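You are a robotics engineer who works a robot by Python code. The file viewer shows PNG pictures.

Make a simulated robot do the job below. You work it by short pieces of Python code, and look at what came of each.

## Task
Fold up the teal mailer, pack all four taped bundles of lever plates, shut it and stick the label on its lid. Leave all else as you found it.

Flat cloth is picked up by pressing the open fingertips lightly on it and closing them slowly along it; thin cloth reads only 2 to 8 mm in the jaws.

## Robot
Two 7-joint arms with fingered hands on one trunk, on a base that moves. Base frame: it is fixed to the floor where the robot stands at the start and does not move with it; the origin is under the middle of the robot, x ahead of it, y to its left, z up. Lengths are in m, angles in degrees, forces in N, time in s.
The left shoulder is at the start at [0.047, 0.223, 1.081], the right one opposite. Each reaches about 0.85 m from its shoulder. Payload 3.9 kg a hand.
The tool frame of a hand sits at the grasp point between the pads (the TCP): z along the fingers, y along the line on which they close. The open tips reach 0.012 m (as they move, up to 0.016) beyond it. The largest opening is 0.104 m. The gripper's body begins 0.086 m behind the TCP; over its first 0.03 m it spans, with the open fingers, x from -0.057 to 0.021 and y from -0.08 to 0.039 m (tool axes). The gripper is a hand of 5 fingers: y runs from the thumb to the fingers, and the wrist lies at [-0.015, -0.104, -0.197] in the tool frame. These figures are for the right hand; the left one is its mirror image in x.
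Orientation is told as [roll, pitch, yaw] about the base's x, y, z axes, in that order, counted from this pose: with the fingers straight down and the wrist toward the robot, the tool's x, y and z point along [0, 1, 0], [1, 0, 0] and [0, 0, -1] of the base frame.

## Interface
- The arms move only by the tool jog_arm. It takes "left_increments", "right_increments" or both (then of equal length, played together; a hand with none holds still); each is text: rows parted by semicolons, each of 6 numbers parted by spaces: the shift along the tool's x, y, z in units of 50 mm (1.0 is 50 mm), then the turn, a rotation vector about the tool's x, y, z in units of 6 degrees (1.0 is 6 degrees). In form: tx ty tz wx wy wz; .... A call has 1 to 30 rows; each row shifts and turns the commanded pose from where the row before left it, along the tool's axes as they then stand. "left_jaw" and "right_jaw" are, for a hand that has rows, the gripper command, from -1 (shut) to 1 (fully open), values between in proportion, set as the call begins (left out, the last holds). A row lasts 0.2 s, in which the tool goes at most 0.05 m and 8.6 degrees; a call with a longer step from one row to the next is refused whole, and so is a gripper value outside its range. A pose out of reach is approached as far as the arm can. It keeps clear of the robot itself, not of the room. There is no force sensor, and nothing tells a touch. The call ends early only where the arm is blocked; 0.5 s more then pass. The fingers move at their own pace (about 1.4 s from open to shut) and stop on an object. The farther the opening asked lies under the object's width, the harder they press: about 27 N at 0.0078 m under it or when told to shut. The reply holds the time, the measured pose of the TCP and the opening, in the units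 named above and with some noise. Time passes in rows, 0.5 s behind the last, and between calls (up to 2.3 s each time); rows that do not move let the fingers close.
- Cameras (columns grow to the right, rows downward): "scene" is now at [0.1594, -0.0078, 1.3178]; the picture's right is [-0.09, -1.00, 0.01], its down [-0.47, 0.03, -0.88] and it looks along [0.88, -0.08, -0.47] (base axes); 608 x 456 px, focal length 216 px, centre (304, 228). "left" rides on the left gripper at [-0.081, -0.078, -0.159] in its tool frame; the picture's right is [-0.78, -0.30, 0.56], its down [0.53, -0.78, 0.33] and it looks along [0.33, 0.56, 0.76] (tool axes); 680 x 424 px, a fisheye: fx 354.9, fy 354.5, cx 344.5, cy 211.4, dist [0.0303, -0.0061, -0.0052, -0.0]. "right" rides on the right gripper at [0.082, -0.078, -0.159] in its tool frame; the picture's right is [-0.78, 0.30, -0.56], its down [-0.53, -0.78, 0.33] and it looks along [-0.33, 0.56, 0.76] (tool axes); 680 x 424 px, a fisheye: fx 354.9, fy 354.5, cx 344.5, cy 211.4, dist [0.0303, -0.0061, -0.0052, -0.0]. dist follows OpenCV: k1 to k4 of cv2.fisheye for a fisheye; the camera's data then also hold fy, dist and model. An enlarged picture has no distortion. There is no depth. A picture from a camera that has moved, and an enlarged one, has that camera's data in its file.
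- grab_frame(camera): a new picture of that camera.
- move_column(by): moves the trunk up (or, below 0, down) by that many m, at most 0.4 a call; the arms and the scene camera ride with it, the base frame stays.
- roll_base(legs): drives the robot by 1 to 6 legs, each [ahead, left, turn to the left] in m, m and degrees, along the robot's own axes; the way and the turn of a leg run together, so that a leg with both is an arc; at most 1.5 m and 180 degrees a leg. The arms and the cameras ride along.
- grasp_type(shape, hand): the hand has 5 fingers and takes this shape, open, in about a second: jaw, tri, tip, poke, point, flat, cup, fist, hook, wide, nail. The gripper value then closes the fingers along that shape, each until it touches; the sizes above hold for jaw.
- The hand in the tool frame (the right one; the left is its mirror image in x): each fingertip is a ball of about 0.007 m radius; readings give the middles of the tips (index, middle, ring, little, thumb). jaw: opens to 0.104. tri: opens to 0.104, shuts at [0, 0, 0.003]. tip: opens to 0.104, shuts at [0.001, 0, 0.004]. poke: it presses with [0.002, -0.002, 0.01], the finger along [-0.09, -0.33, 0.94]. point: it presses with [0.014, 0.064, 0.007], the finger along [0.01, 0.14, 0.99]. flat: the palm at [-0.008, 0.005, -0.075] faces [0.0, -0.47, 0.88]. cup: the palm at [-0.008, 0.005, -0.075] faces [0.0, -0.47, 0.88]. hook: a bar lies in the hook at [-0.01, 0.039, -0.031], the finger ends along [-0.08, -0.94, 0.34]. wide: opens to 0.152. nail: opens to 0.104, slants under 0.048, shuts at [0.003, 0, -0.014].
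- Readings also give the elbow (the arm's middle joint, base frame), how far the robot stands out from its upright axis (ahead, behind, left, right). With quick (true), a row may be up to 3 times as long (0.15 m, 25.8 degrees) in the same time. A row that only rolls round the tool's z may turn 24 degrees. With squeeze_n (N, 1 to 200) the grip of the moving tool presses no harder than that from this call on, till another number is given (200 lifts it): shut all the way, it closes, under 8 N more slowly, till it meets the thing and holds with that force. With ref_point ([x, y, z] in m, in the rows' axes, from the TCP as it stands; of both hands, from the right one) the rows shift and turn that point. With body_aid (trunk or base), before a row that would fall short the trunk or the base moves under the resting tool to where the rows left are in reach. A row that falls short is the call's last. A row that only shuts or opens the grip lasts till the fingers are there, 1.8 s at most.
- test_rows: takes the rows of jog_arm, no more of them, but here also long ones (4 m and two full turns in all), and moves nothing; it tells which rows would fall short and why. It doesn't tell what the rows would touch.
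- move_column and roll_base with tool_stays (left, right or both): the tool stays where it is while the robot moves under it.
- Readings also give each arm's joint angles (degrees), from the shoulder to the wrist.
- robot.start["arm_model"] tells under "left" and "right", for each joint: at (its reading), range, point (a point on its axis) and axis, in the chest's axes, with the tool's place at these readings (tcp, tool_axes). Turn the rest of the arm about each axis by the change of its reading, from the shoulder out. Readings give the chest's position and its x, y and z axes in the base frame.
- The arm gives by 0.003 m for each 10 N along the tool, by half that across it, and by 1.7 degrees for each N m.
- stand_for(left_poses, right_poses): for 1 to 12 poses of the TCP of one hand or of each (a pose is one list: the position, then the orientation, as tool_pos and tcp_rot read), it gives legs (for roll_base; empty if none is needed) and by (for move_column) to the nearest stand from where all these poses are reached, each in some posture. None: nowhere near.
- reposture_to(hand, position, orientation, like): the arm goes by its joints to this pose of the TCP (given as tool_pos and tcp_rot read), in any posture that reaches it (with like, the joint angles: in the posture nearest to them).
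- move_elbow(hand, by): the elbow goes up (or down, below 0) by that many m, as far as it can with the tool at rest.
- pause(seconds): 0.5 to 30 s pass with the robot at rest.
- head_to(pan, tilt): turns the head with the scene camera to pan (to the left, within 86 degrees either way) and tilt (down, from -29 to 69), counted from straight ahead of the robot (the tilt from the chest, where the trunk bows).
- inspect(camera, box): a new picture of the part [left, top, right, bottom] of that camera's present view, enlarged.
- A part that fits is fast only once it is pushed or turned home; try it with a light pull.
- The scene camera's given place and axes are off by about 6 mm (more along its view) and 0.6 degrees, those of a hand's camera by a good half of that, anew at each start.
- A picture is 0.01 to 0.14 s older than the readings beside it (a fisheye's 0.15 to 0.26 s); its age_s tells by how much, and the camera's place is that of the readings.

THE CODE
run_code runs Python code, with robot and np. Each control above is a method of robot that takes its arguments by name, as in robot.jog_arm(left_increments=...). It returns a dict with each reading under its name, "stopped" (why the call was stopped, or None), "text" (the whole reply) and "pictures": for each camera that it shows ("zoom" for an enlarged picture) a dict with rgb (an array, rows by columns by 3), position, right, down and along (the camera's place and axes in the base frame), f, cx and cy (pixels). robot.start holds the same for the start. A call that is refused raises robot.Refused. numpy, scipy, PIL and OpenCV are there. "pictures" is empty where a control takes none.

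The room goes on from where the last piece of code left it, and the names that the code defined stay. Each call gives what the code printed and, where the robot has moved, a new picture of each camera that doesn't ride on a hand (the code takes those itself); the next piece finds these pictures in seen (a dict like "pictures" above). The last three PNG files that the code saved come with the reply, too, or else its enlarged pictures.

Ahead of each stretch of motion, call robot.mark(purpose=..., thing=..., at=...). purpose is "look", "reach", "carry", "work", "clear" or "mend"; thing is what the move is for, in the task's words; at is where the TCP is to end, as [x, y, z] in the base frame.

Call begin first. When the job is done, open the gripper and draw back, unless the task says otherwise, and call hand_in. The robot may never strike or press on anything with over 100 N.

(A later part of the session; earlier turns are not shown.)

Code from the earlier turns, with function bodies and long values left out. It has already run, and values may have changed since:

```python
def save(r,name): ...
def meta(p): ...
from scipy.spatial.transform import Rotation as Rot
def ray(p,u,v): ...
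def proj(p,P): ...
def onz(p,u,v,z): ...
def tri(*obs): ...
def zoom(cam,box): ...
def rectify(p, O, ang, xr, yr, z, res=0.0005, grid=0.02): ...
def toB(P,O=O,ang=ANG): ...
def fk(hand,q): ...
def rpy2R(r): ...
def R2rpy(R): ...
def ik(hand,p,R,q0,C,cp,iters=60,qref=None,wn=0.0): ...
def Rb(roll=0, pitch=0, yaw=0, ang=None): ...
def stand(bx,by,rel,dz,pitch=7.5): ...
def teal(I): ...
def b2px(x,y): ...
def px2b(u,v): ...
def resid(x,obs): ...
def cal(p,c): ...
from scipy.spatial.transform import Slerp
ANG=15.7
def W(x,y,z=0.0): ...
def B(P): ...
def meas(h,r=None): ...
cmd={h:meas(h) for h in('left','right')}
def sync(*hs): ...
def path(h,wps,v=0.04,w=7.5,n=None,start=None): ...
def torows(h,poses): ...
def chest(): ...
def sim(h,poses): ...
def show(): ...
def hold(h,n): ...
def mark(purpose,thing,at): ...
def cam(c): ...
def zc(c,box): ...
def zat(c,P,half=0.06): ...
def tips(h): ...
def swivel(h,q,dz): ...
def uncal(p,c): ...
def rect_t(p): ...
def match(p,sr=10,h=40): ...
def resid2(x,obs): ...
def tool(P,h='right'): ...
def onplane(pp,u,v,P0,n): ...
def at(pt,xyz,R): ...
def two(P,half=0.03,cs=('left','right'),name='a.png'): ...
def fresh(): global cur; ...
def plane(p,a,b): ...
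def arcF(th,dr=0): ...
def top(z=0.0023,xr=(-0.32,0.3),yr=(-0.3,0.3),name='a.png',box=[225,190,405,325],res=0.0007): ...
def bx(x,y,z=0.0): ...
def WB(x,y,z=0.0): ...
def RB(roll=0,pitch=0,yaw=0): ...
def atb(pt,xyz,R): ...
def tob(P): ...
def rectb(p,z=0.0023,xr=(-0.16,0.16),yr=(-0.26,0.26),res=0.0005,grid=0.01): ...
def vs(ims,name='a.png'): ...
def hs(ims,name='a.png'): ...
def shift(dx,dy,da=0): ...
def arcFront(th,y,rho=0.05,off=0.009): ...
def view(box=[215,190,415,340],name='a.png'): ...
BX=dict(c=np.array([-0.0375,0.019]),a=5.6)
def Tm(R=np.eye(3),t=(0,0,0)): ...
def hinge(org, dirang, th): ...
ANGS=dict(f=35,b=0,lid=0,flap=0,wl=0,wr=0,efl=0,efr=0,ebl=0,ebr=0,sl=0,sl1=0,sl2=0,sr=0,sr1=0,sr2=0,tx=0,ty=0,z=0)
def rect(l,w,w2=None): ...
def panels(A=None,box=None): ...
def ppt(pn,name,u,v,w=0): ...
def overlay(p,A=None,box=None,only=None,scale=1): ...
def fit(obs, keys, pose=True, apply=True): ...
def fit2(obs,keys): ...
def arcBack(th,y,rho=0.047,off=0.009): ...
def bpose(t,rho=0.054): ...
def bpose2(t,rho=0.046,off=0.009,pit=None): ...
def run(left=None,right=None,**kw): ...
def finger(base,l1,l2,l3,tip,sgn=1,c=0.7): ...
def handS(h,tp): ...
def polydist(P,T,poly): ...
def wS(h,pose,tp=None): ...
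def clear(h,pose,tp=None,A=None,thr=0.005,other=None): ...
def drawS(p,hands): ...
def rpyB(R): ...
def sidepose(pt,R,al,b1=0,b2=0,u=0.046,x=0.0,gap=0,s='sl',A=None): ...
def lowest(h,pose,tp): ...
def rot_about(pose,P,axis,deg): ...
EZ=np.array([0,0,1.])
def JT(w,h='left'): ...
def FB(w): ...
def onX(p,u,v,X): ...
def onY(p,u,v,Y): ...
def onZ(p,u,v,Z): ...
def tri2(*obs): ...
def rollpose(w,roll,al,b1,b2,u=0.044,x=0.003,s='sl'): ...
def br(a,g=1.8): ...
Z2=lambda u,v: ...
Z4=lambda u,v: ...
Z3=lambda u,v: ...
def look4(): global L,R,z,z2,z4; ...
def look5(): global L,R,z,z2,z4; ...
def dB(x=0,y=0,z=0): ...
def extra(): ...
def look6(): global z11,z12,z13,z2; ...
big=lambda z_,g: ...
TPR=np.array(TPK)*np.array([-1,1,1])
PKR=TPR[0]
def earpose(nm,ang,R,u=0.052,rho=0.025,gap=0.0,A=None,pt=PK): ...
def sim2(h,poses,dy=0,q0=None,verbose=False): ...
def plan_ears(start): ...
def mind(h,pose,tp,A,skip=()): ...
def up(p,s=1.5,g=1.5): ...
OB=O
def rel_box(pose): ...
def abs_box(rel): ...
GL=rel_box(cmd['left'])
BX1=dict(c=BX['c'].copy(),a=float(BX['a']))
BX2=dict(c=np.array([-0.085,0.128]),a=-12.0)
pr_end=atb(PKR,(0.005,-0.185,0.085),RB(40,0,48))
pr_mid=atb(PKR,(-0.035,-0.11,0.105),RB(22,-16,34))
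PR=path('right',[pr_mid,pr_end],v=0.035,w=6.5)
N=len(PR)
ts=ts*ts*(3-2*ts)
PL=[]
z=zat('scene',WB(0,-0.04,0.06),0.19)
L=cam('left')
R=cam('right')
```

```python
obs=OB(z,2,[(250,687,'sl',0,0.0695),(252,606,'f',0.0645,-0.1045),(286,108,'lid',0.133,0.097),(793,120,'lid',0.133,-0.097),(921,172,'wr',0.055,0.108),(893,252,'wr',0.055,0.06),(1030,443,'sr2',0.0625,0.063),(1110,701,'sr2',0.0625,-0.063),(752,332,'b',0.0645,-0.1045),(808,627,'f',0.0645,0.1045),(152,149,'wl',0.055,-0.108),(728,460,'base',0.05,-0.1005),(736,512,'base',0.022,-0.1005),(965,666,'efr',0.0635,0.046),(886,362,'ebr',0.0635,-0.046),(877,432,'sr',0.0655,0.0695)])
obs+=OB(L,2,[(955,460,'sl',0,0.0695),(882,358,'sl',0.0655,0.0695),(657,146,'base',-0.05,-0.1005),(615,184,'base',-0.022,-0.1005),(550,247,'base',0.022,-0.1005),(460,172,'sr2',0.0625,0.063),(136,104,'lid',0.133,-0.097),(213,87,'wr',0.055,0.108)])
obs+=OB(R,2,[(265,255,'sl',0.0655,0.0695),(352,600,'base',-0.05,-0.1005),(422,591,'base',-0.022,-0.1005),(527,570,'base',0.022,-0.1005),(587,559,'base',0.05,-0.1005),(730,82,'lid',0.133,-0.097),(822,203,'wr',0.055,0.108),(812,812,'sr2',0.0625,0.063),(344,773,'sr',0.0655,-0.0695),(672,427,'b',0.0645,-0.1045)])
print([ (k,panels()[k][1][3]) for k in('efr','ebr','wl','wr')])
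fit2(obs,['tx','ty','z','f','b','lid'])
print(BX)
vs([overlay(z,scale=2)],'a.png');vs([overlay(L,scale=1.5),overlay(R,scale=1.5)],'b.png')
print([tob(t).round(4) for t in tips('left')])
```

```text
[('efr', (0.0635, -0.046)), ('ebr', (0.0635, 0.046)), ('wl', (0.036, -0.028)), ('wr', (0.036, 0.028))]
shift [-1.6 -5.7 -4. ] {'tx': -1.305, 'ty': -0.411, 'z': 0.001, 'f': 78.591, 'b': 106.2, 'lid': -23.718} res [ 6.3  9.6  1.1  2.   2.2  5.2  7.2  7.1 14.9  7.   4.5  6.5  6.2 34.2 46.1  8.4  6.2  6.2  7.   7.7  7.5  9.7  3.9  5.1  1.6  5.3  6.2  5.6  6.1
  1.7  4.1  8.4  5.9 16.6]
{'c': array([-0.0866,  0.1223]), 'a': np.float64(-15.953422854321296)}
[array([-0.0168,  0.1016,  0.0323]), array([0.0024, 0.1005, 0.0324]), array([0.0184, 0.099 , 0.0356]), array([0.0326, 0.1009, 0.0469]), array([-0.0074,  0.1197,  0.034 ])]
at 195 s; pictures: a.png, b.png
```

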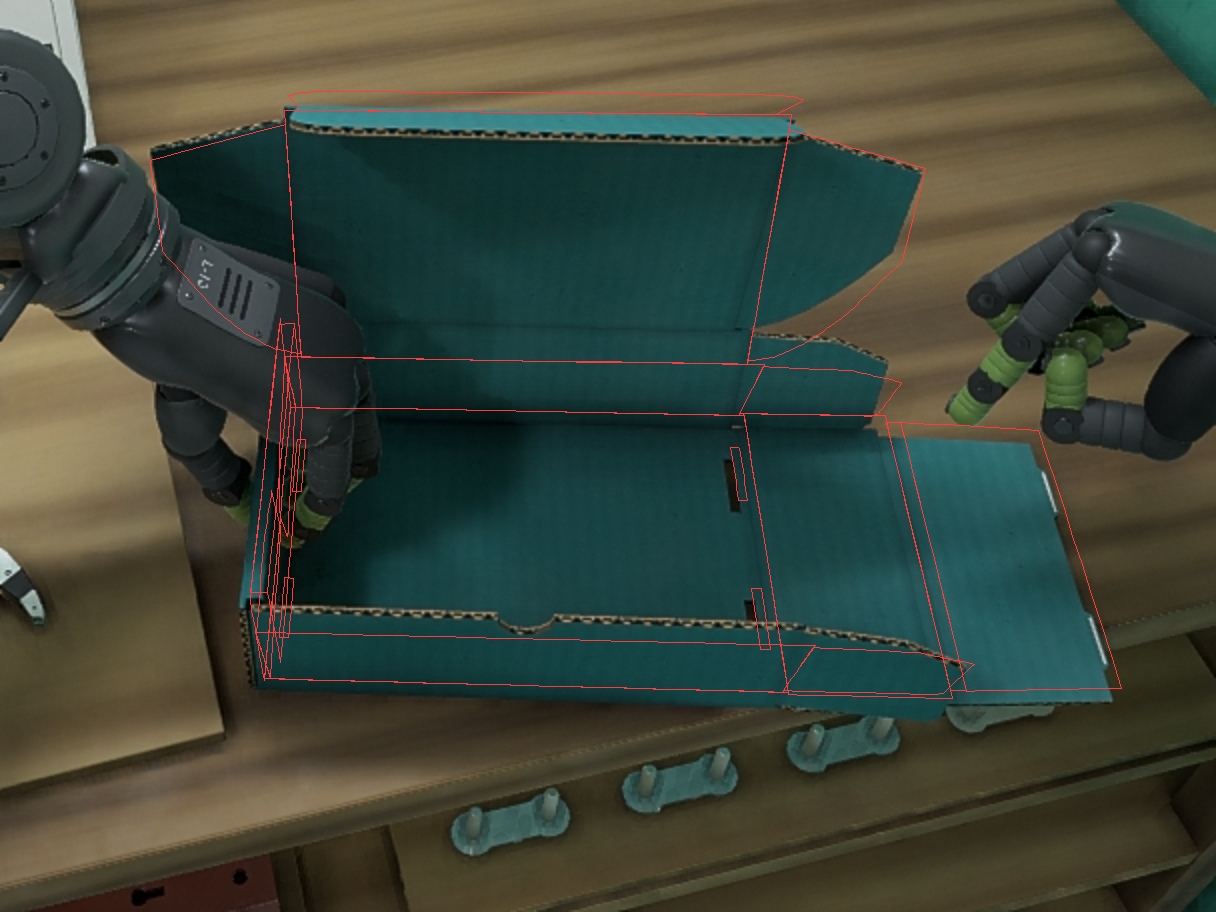

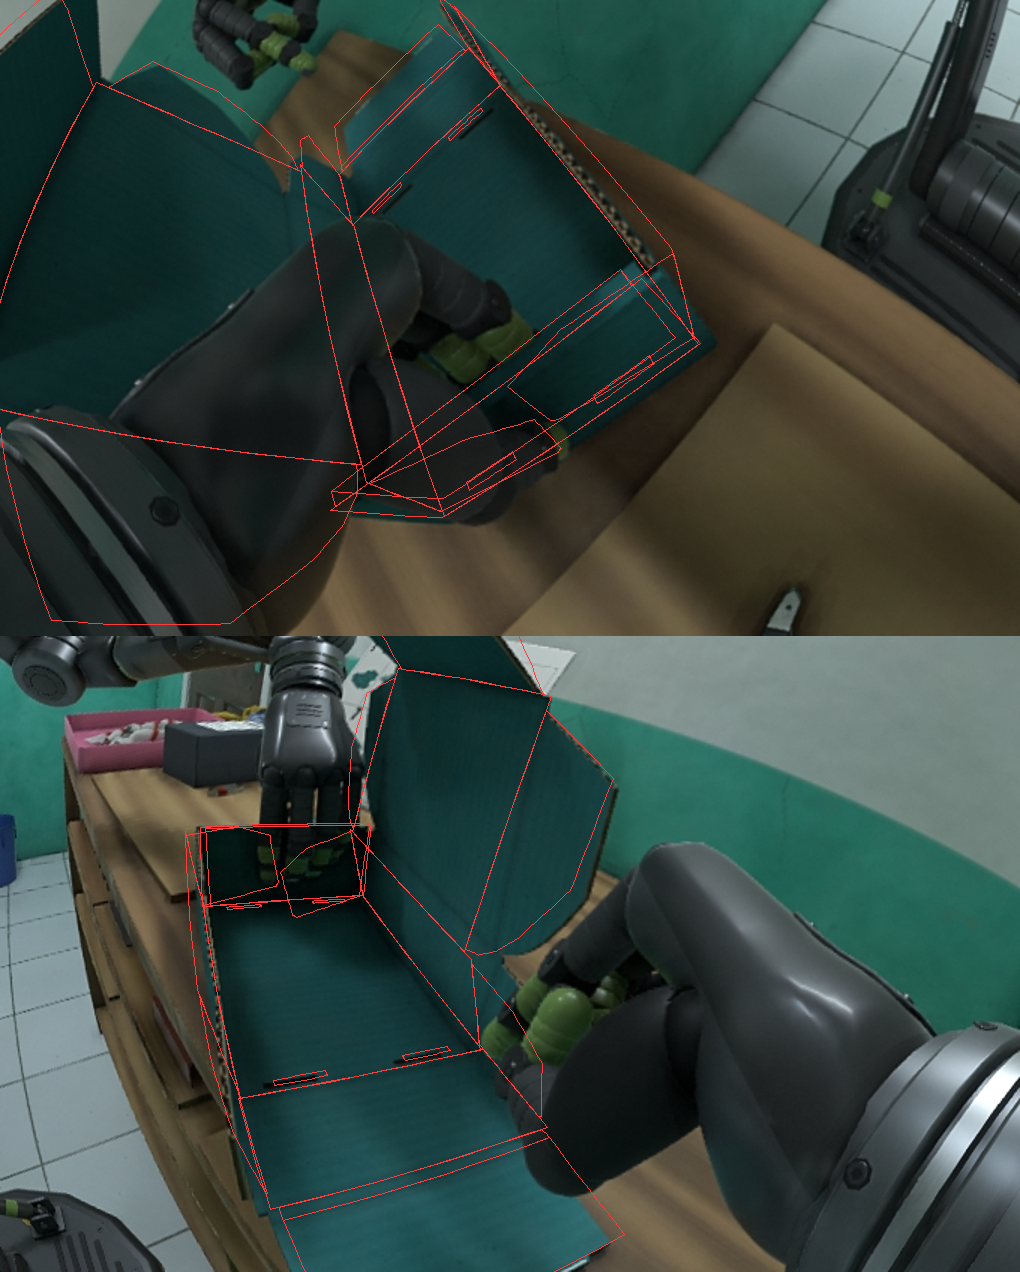

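```python
obs=[(p,u,v,k,a,(-b if k in('efr','ebr') else b)) for p,u,v,k,a,b in obs]
ANGS.update(f=90,b=85,lid=9,tx=0,ty=0,z=0)
fit2(obs,['tx','ty','z','f','b','lid'])
print(BX)
vs([overlay(z,scale=2)],'a.png');vs([overlay(L,scale=1.5),overlay(R,scale=1.5)],'b.png')
print([tob(t).round(4) for t in tips('left')])
```

```text
shift [-3.1  4.  -0.1] {'tx': -0.098, 'ty': -0.127, 'z': -0.002, 'f': 89.472, 'b': 83.586, 'lid': 9.554} res [2.6 1.2 0.9 1.5 1.4 1.6 2.3 2.2 0.9 1.4 0.6 0.7 0.9 2.7 1.5 0.3 1.5 2.5 1.1 1.8 0.7 0.4 0.7 2.6 2.2 0.5 1.3 1.1 1.5 0.9 0.8 1.5 1.4 1.1]
{'c': array([-0.0897,  0.1263]), 'a': np.float64(-16.073771981397314)}
[array([-0.0129,  0.0985,  0.0323]), array([0.0063, 0.0975, 0.0324]), array([0.0223, 0.096 , 0.0356]), array([0.0365, 0.0979, 0.0469]), array([-0.0035,  0.1167,  0.034 ])]
at 195 s; pictures: a.png, b.png
```

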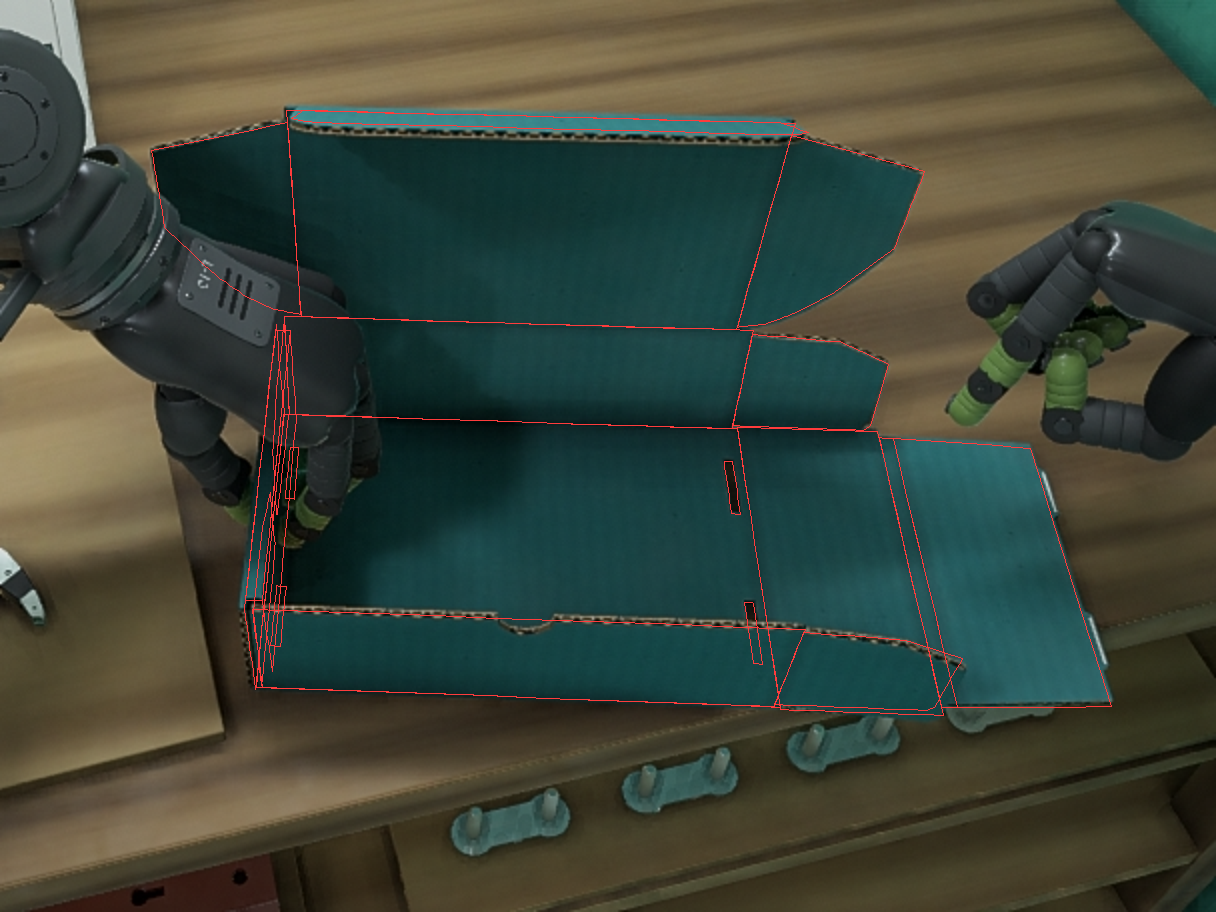

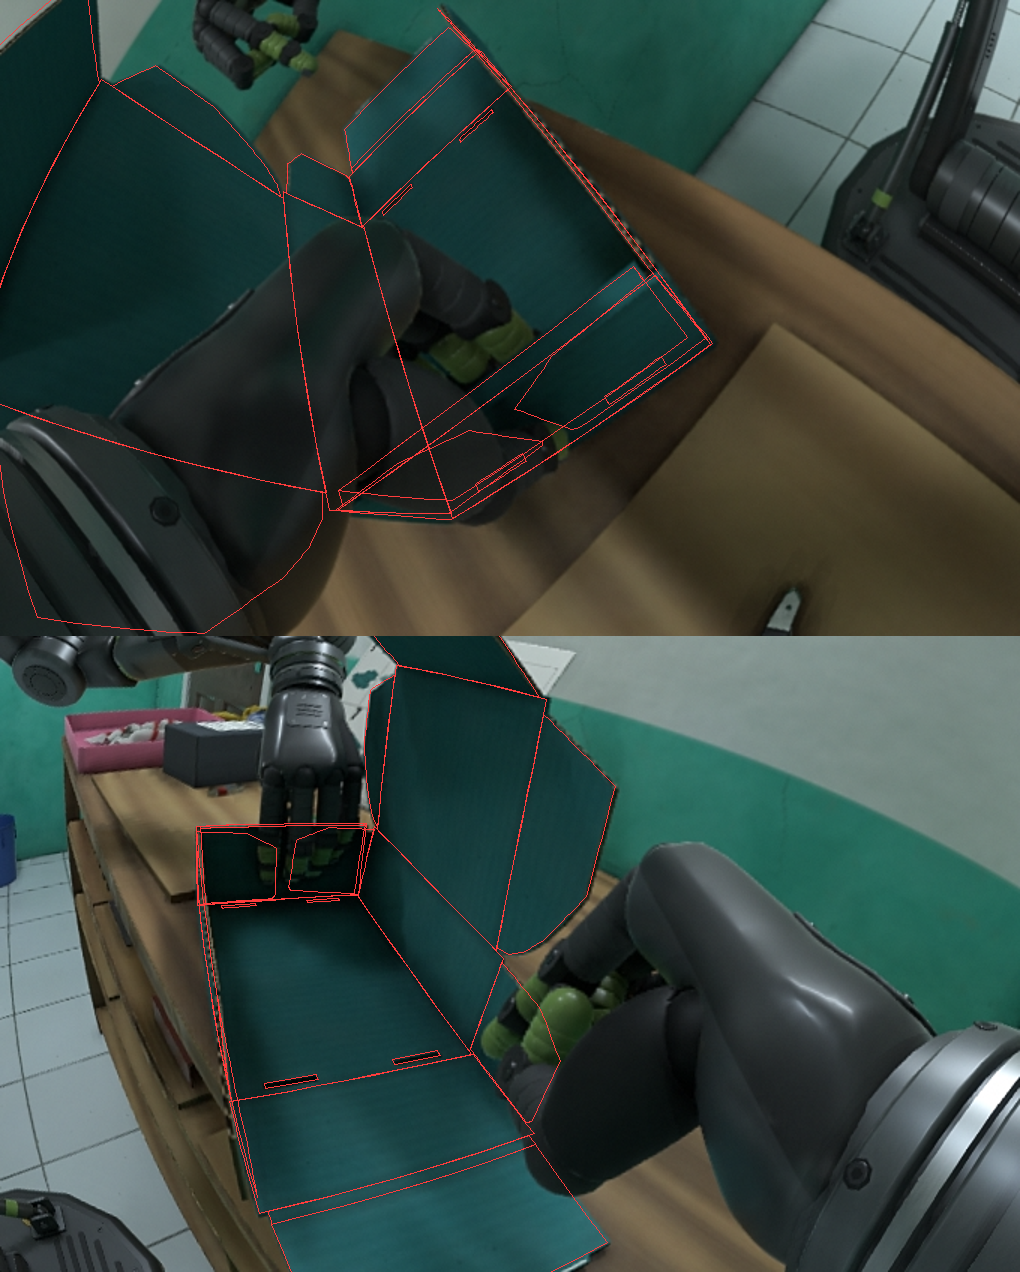

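```python
ANGS.update(tx=0,ty=0,z=0)
def slerp(A_,B_,t): return Slerp([0,1],Rot.from_matrix([A_,B_]))(float(np.clip(t,0,1))).as_matrix()
Rb1=RB(40,4,48);Rb2=RB(45,-14,66)
a=[atb(PKR,(0.055,-0.195,0.05),RB(40,3,48)),atb(PKR,(0.088,-0.182,0.029),Rb1),earpose('ebr',0,Rb1,u=0.055,gap=0.009,pt=PKR)]
angs=list(range(10,131,15))
b=[earpose('ebr',t,slerp(Rb1,Rb2,(t-30)/100),u=0.055,pt=PKR) for t in angs]
for p in path('right',a,v=0.02): print(clear('right',p,TPR,thr=0.004))
for t,p in zip(angs,b): print(t,clear('right',p,TPR,A={'ebr':t},thr=0.006,other=wS('left',cmd['left'])))
P=path('right',a+b,v=[0.04,0.03,0.025]+[0.022]*len(b))
run(right=P,test=True)
```

```text
[]
[]
[]
[]
[]
[]
[]
10 ['ebr-i3 0', 'ebr-i2 5']
25 ['ebr-i3 0']
40 ['ebr-i3 0']
55 ['ebr-i3 -0']
70 ['ebr-i3 0']
85 ['ebr-i3 0']
100 ['ebr-i3 -0']
115 ['ebr-i3 0']
130 ['ebr-i3 -0', 'wr-palm 6']
right n 11 end q [  1.  30.   0.  92. 110. -53. -75.] maxerr 0.0000 q6min -69.0 elbow Y min -0.177 z min 0.102
every row is in reach
right fingertips at the last pose, as now bent (base frame): [[0.653, 0.071, 0.834], [0.648, 0.03, 0.864], [0.66, 0.015, 0.865], [0.669, 0.004, 0.868], [0.637, 0.04, 0.862]]
at 195 s; pictures: scene
```

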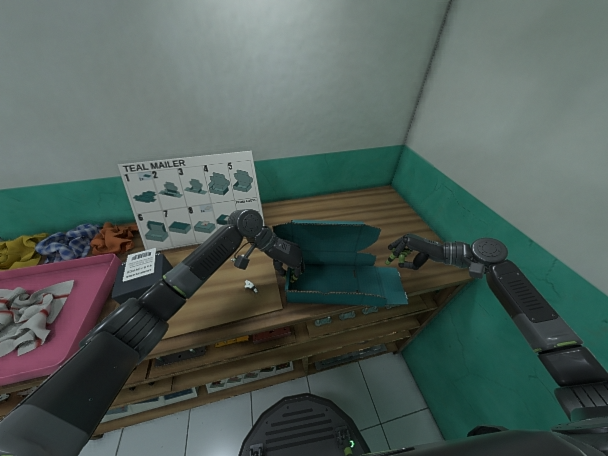

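```python
pl=(cmd['left'][0]-0.007*EZ,cmd['left'][1])
PA=path('right',a,v=0.03)
mark('reach','teal mailer (right back ear)',a[-1][0])
PB=path('right',b,v=0.018,start=a[-1])
run(left=path('left',[pl],n=3),right=PA,quiet=True)
mark('work','teal mailer (fold right back ear in)',b[-1][0])
run(right=PB)
ANGS['ebr']=130
z=zat('scene',WB(0,-0.04,0.06),0.19);L=cam('left');R=cam('right')
vs([overlay(z,scale=2)],'a.png');vs([overlay(L,scale=1.5),overlay(R,scale=1.5)],'b.png')
```

```text
left B [-0.0652  0.2263  0.0326] err mm [-1.3 -3.   5. ] deg 0.3 w 0.0032 q [52.9, 12.3, -53.8, 74.1, 78.1, -80.6, -60.3] elb [-0.22  0.54  0.19]
right B [-0.089   0.0425  0.0336] err mm [-1.4 -0.9 -0.4] deg 0.1 w 0.0 q [0.9, 29.7, 1.3, 92.4, 109.9, -53.9, -75.1] elb [-0.52 -0.09  0.1 ]
at 199 s; pictures: scene, a.png, b.png
```

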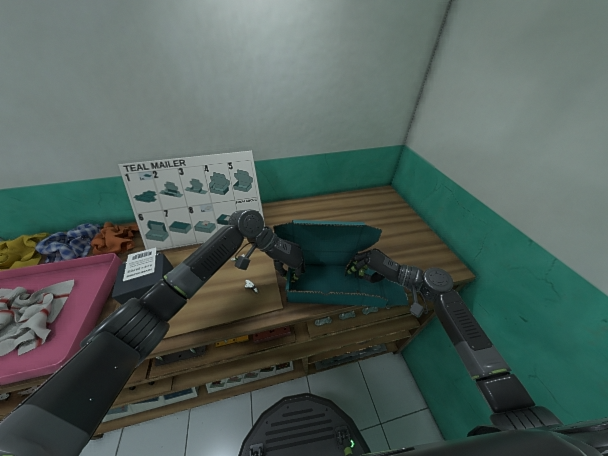

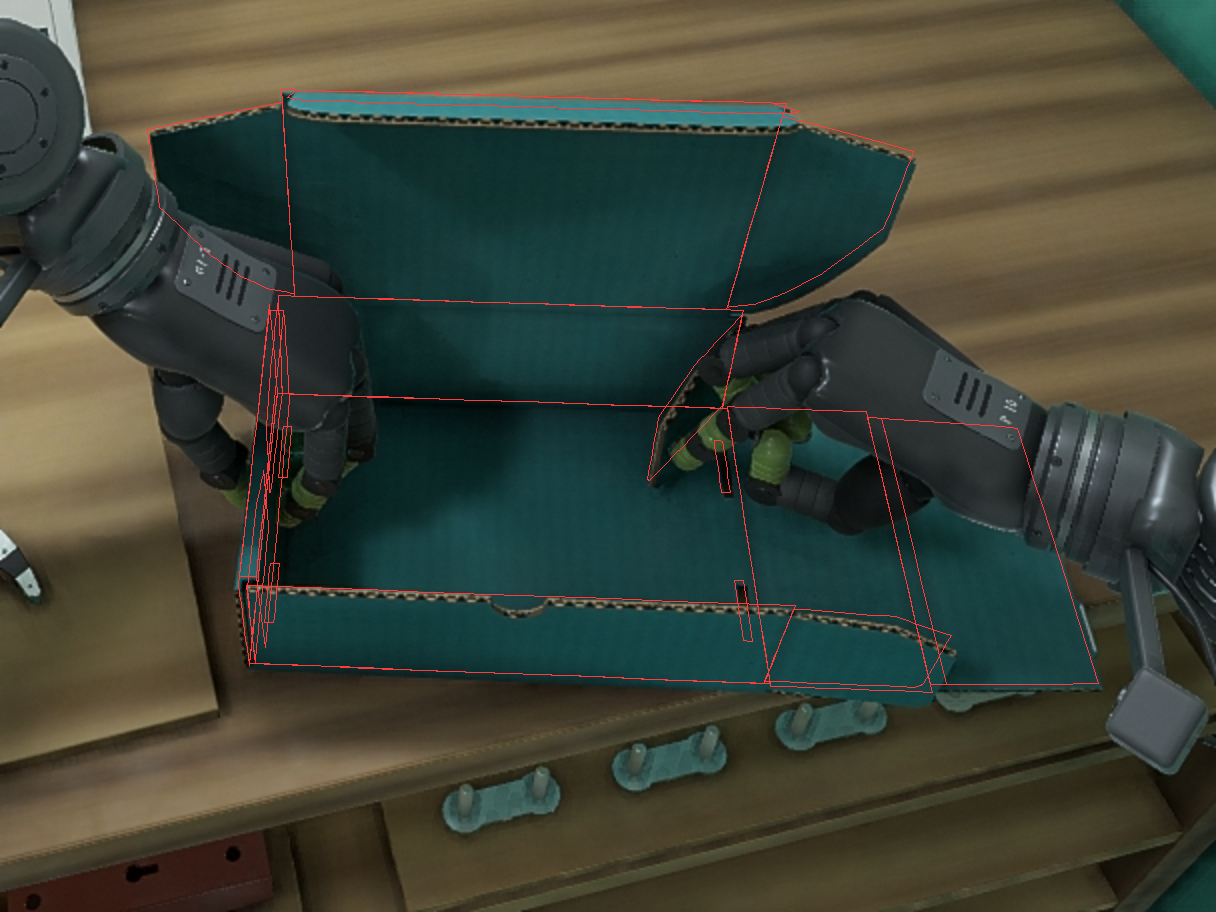

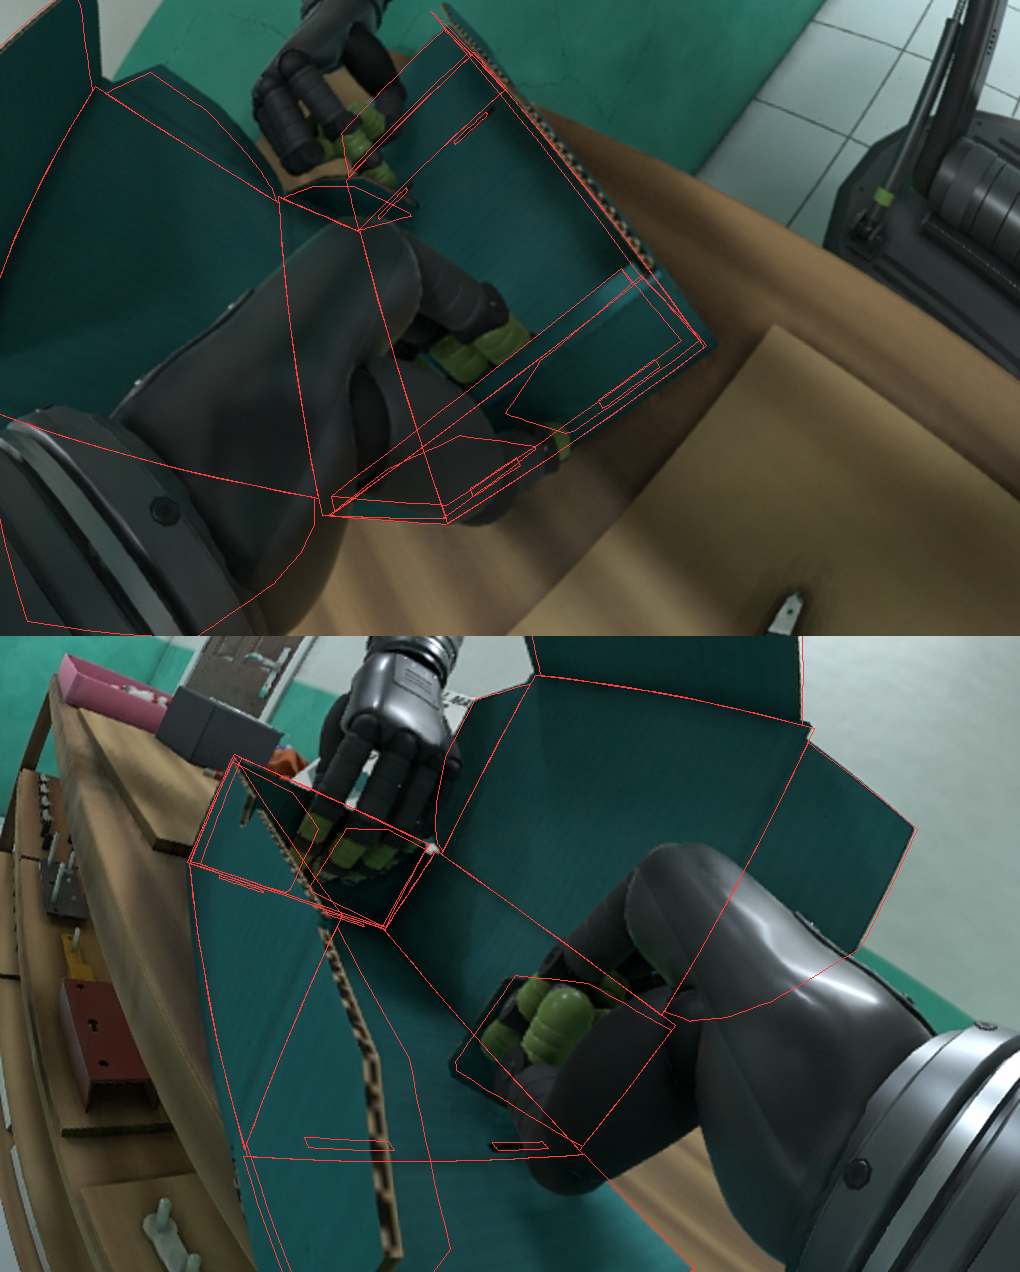

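```python
Rf1=RB(42,-18,80);Rf2=RB(45,-10,70)
a=[earpose('ebr',100,Rb2,u=0.055,pt=PKR),earpose('ebr',68,RB(44,-15,68),u=0.058,gap=0.004,pt=PKR),atb(PKR,(-0.025,-0.182,0.034),RB(43,-16,74)),atb(PKR,(-0.072,-0.193,0.031),Rf1),atb(PKR,(-0.094,-0.178,0.028),Rf1),earpose('efr',-6,Rf1,u=0.055,gap=0.006,pt=PKR)]
angs=list(range(10,131,15))
b=[earpose('efr',t,slerp(Rf1,Rf2,(t-20)/110),u=0.055,pt=PKR) for t in angs]
PA=path('right',a,v=[0.03,0.03,0.035,0.035,0.025,0.02])
for p in PA: print(tob(p[0]).round(3),clear('right',p,TPR,A={'ebr':64,'efr':-5},thr=0.004))
for t,p in zip(angs,b): print(t,clear('right',p,TPR,A={'efr':t,'ebr':64},thr=0.006,other=wS('left',cmd['left'])))
PB=path('right',b,v=0.018,start=a[-1])
run(right=PA+PB,test=True)
```

```text
[ 0.019 -0.093  0.035] ['ebr-r2 -5', 'ebr-r3 -4']
[ 0.019 -0.12   0.035] ['ebr-i2 -1', 'ebr-i3 -1']
[ 0.023 -0.147  0.034] []
[ 0.    -0.172  0.035] []
[-0.031 -0.187  0.036] []
[-0.064 -0.195  0.034] []
[-0.089 -0.187  0.031] []
[-0.092 -0.17   0.029] []
[-0.088 -0.16   0.029] []
10 ['efr-i3 -0']
25 ['efr-i3 -0']
40 ['efr-i3 -0']
55 ['efr-i3 -0']
70 ['efr-i3 -0']
85 ['efr-i3 -0']
100 ['efr-i3 0', 'ebr-r2 4']
115 ['efr-i3 -0', 'efr-i2 6', 'ebr-l2 2', 'ebr-l3 2']
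130 ['efr-i3 -0', 'efr-i2 5', 'ebr-l2 5', 'ebr-l3 5']
right n 18 end q [ -4.  31.   2.  96. 111. -57. -77.] maxerr 0.0002 q6min -70.0 elbow Y min -0.126 z min 0.101
every row is in reach
right fingertips at the last pose, as now bent (base frame): [[0.609, 0.07, 0.829], [0.609, 0.03, 0.86], [0.622, 0.016, 0.861], [0.631, 0.006, 0.864], [0.597, 0.039, 0.858]]
at 199 s; pictures: scene
```

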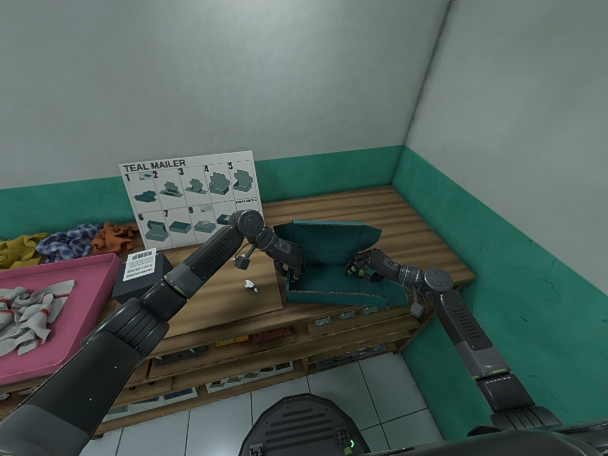

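```python
mark('reach','teal mailer (right front ear)',a[-1][0])
run(right=PA,quiet=True)
mark('work','teal mailer (fold right front ear in)',b[-1][0])
run(right=PB)
ANGS['ebr']=64;ANGS['efr']=130
z=zat('scene',WB(0,-0.04,0.06),0.19);L=cam('left');R=cam('right')
vs([overlay(z,scale=2)],'a.png');vs([overlay(L,scale=1.5),overlay(R,scale=1.5)],'b.png')
```

```text
left B [-0.0647  0.2272  0.0312] err mm [-0.8 -2.   3.6] deg 0.3 w 0.0034 q [52.9, 12.4, -53.8, 74.1, 78.1, -80.6, -60.3] elb [-0.22  0.55  0.19]
right B [-0.1312  0.0542  0.0283] err mm [-1.4 -1.6 -0.9] deg 0.3 w 0.0 q [-3.7, 31.0, 2.1, 96.0, 111.9, -58.2, -77.3] elb [-0.54 -0.1   0.1 ]
at 205 s; pictures: scene, a.png, b.png
```

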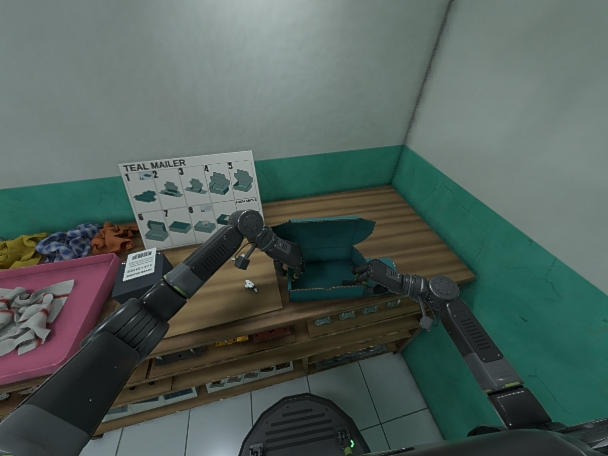

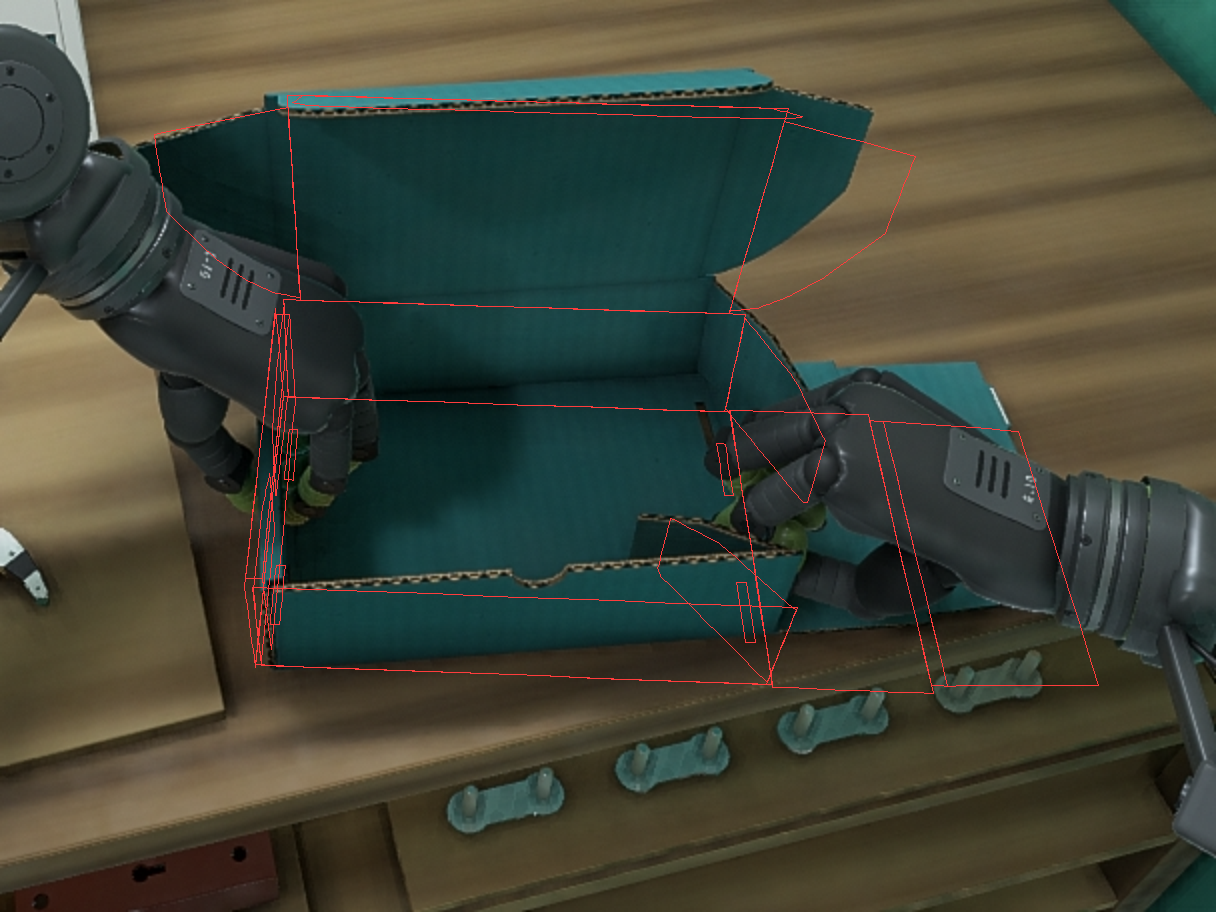

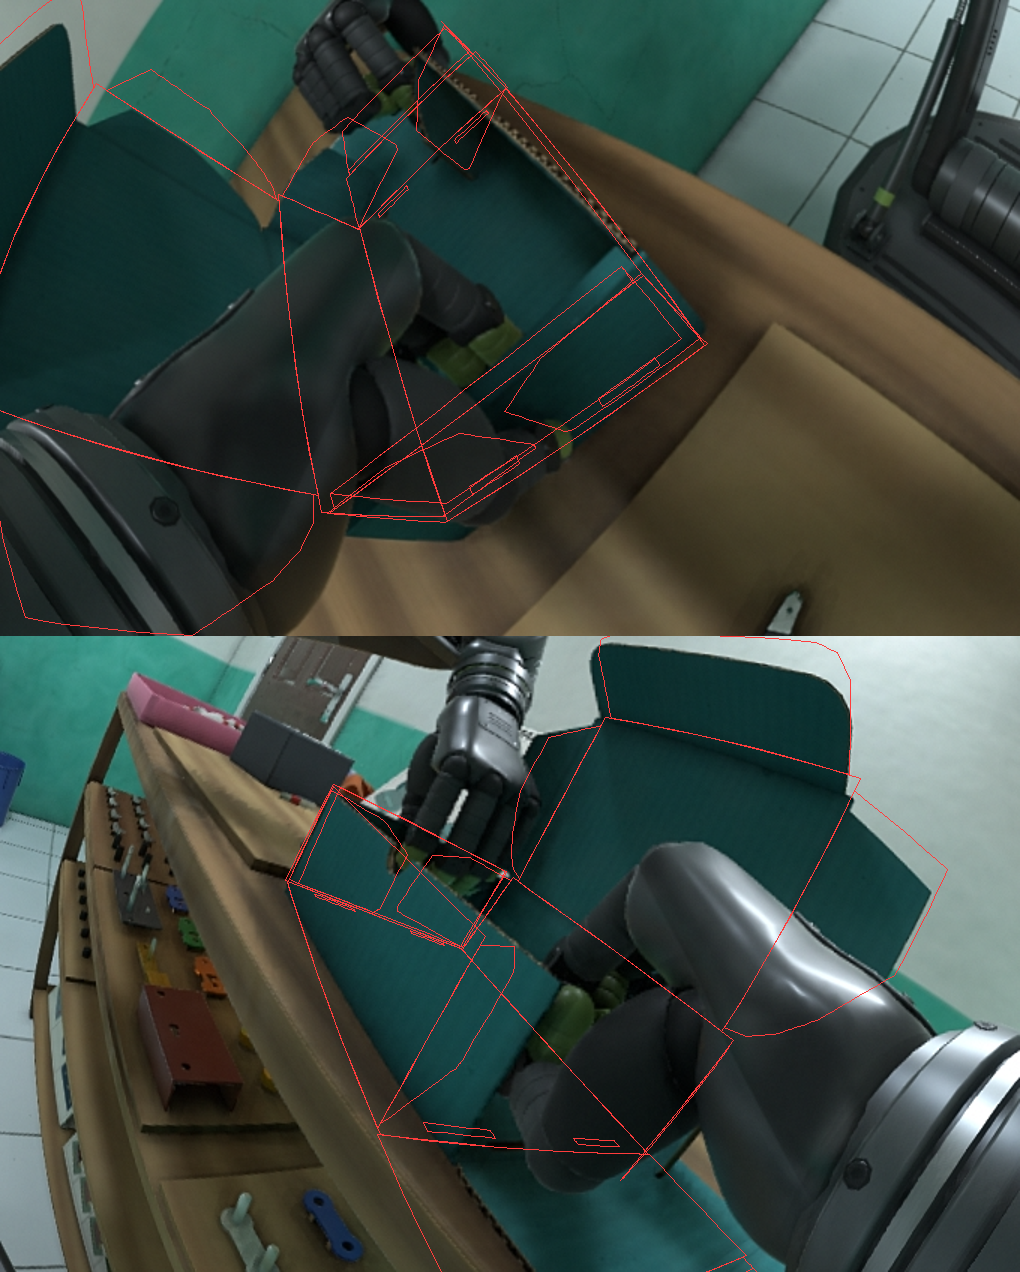

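```python
vs([up(z,2)],'a.png');vs([up(L,2)],'b.png');vs([up(R,2)],'c.png')
```

```text
at 205 s; pictures: a.png, b.png, c.png
```

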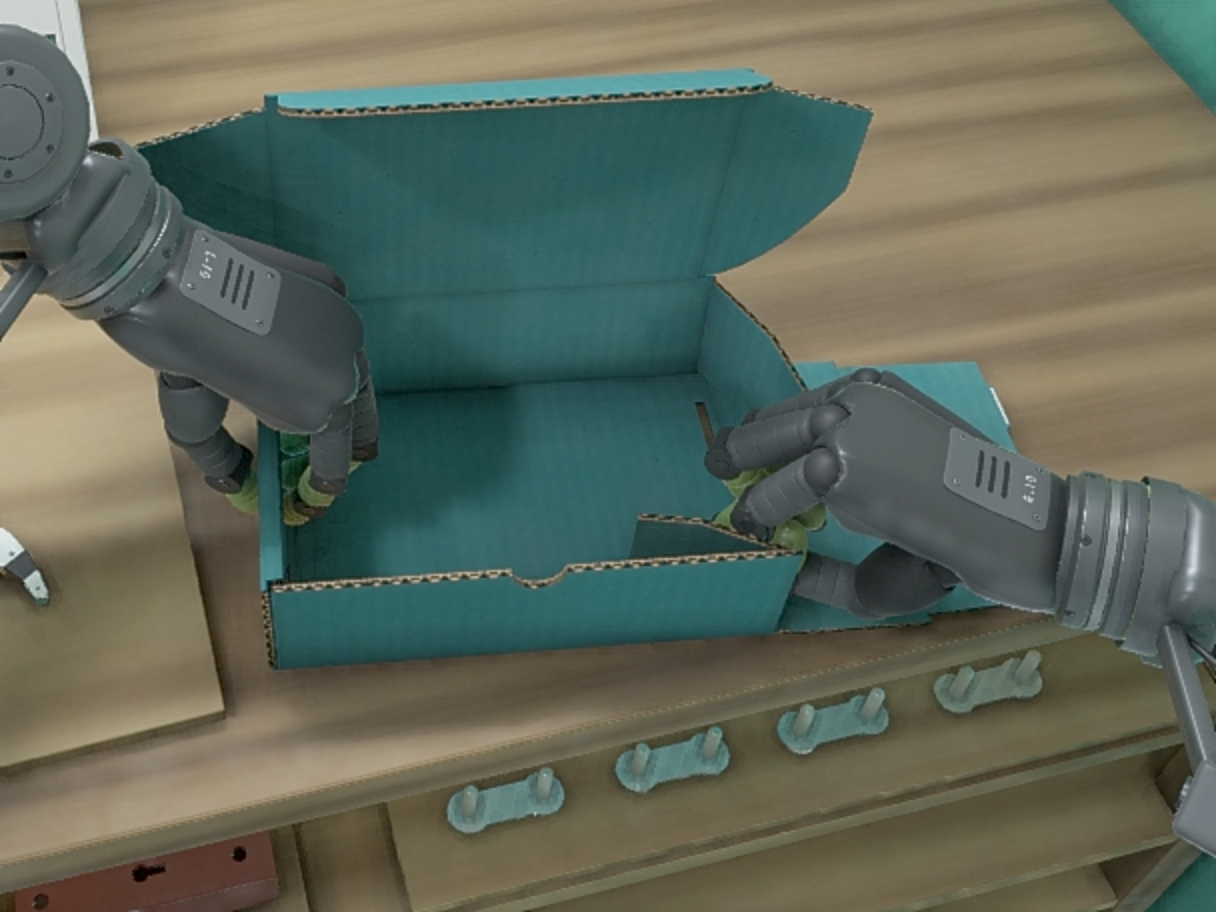

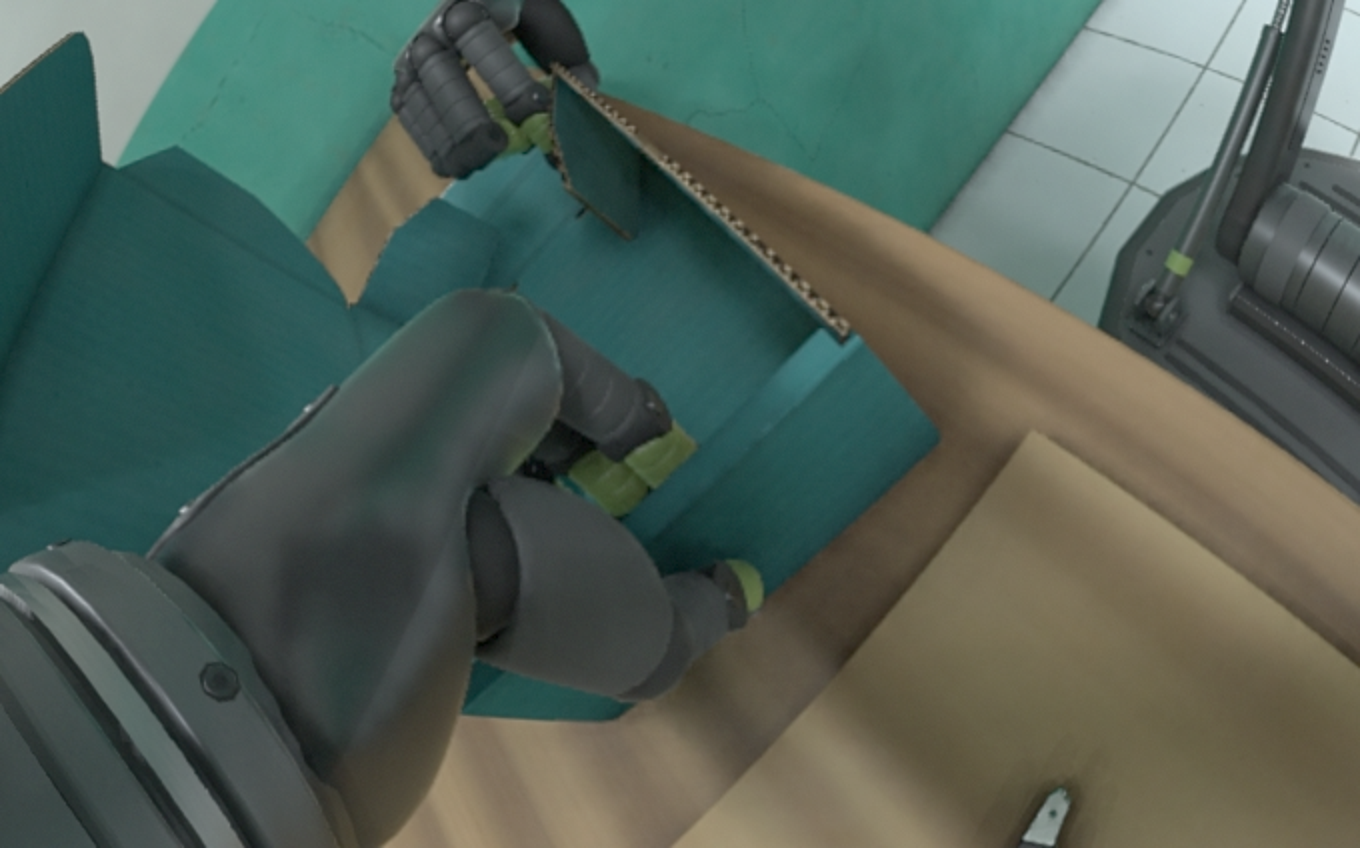

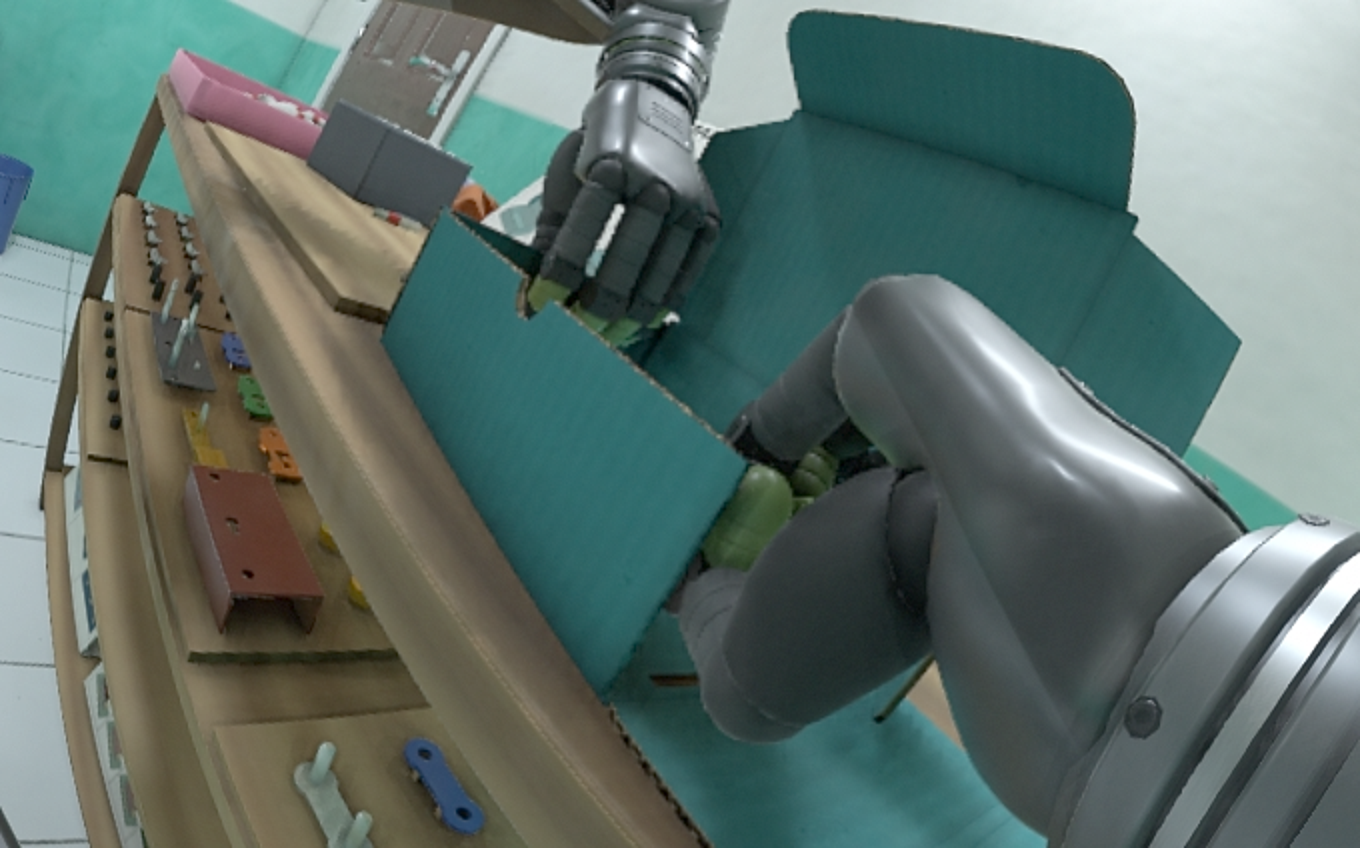

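```python
obs=OB(z,2,[(271,668,'sl',0,0.0695),(274,587,'f',0.0645,-0.1045),(265,96,'lid',0.133,0.097),(752,70,'lid',0.133,-0.097),(872,110,'wr',0.055,0.108),(847,187,'wr',0.055,0.06),(975,362,'sr2',0.0625,0.063),(717,279,'b',0.0645,-0.1045),(800,551,'f',0.0645,0.1045),(700,403,'base',0.05,-0.1005),(640,516,'efr',0.0635,-0.046),(833,362,'sr',0.0655,0.0695),(778,632,'base',-0.0685,-0.107),(784,352,'ebr',0.039,0.059)])
obs+=OB(L,2,[(941,440,'sl',0,0.0695),(858,336,'sl',0.0655,0.0695),(104,165,'lid',0.133,-0.097),(176,146,'wr',0.055,0.108),(555,67,'f',0.0645,0.1045),(566,185,'efr',0.0635,-0.046),(633,238,'efr',0.0635,-0.004),(441,199,'ebr',0.0635,0.046),(395,232,'ebr',0.039,0.059)])
obs+=OB(R,2,[(1138,217,'lid',0.133,-0.097),(1240,342,'wr',0.055,0.108),(746,462,'f',0.0645,0.1045),(384,340,'sl',0,0.0695),(651,680,'base',-0.05,-0.1005),(878,720,'ebr',0.0635,0.004)])
fit2(obs,['tx','ty','z','f','b','lid','efr','ebr'])
print(BX)
vs([overlay(z,scale=2)],'a.png')
print([tob(t).round(4) for t in tips('left')],[tob(t).round(4) for t in tips('right')])
```

```text
shift [11.6 -2.1  6.7] {'tx': -0.006, 'ty': -0.39, 'z': -0.002, 'f': 89.527, 'b': 87.339, 'lid': 3.861, 'efr': 151.474, 'ebr': 61.853} res [1.7 1.8 0.7 1.4 1.3 1.1 1.3 1.8 1.7 1.  2.3 0.4 0.3 4.7 2.8 2.8 1.5 3.1 3.2 1.9 2.6 1.4 0.5 0.6 2.2 0.5 2.6 0.7 3.4]
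{'c': array([-0.0781,  0.1243]), 'a': np.float64(-9.336200791552606)}
[array([-0.0106,  0.0968,  0.0276]), array([0.0064, 0.0953, 0.028 ]), array([0.0227, 0.0949, 0.0322]), array([0.0371, 0.0915, 0.0429]), array([-0.0021,  0.1142,  0.0291])] [array([-0.0451, -0.0777,  0.0252]), array([-0.0474, -0.1154,  0.0575]), array([-0.0355, -0.1302,  0.0584]), array([-0.0278, -0.1407,  0.0612]), array([-0.0578, -0.105 ,  0.055 ])]
at 205 s; pictures: a.png
```

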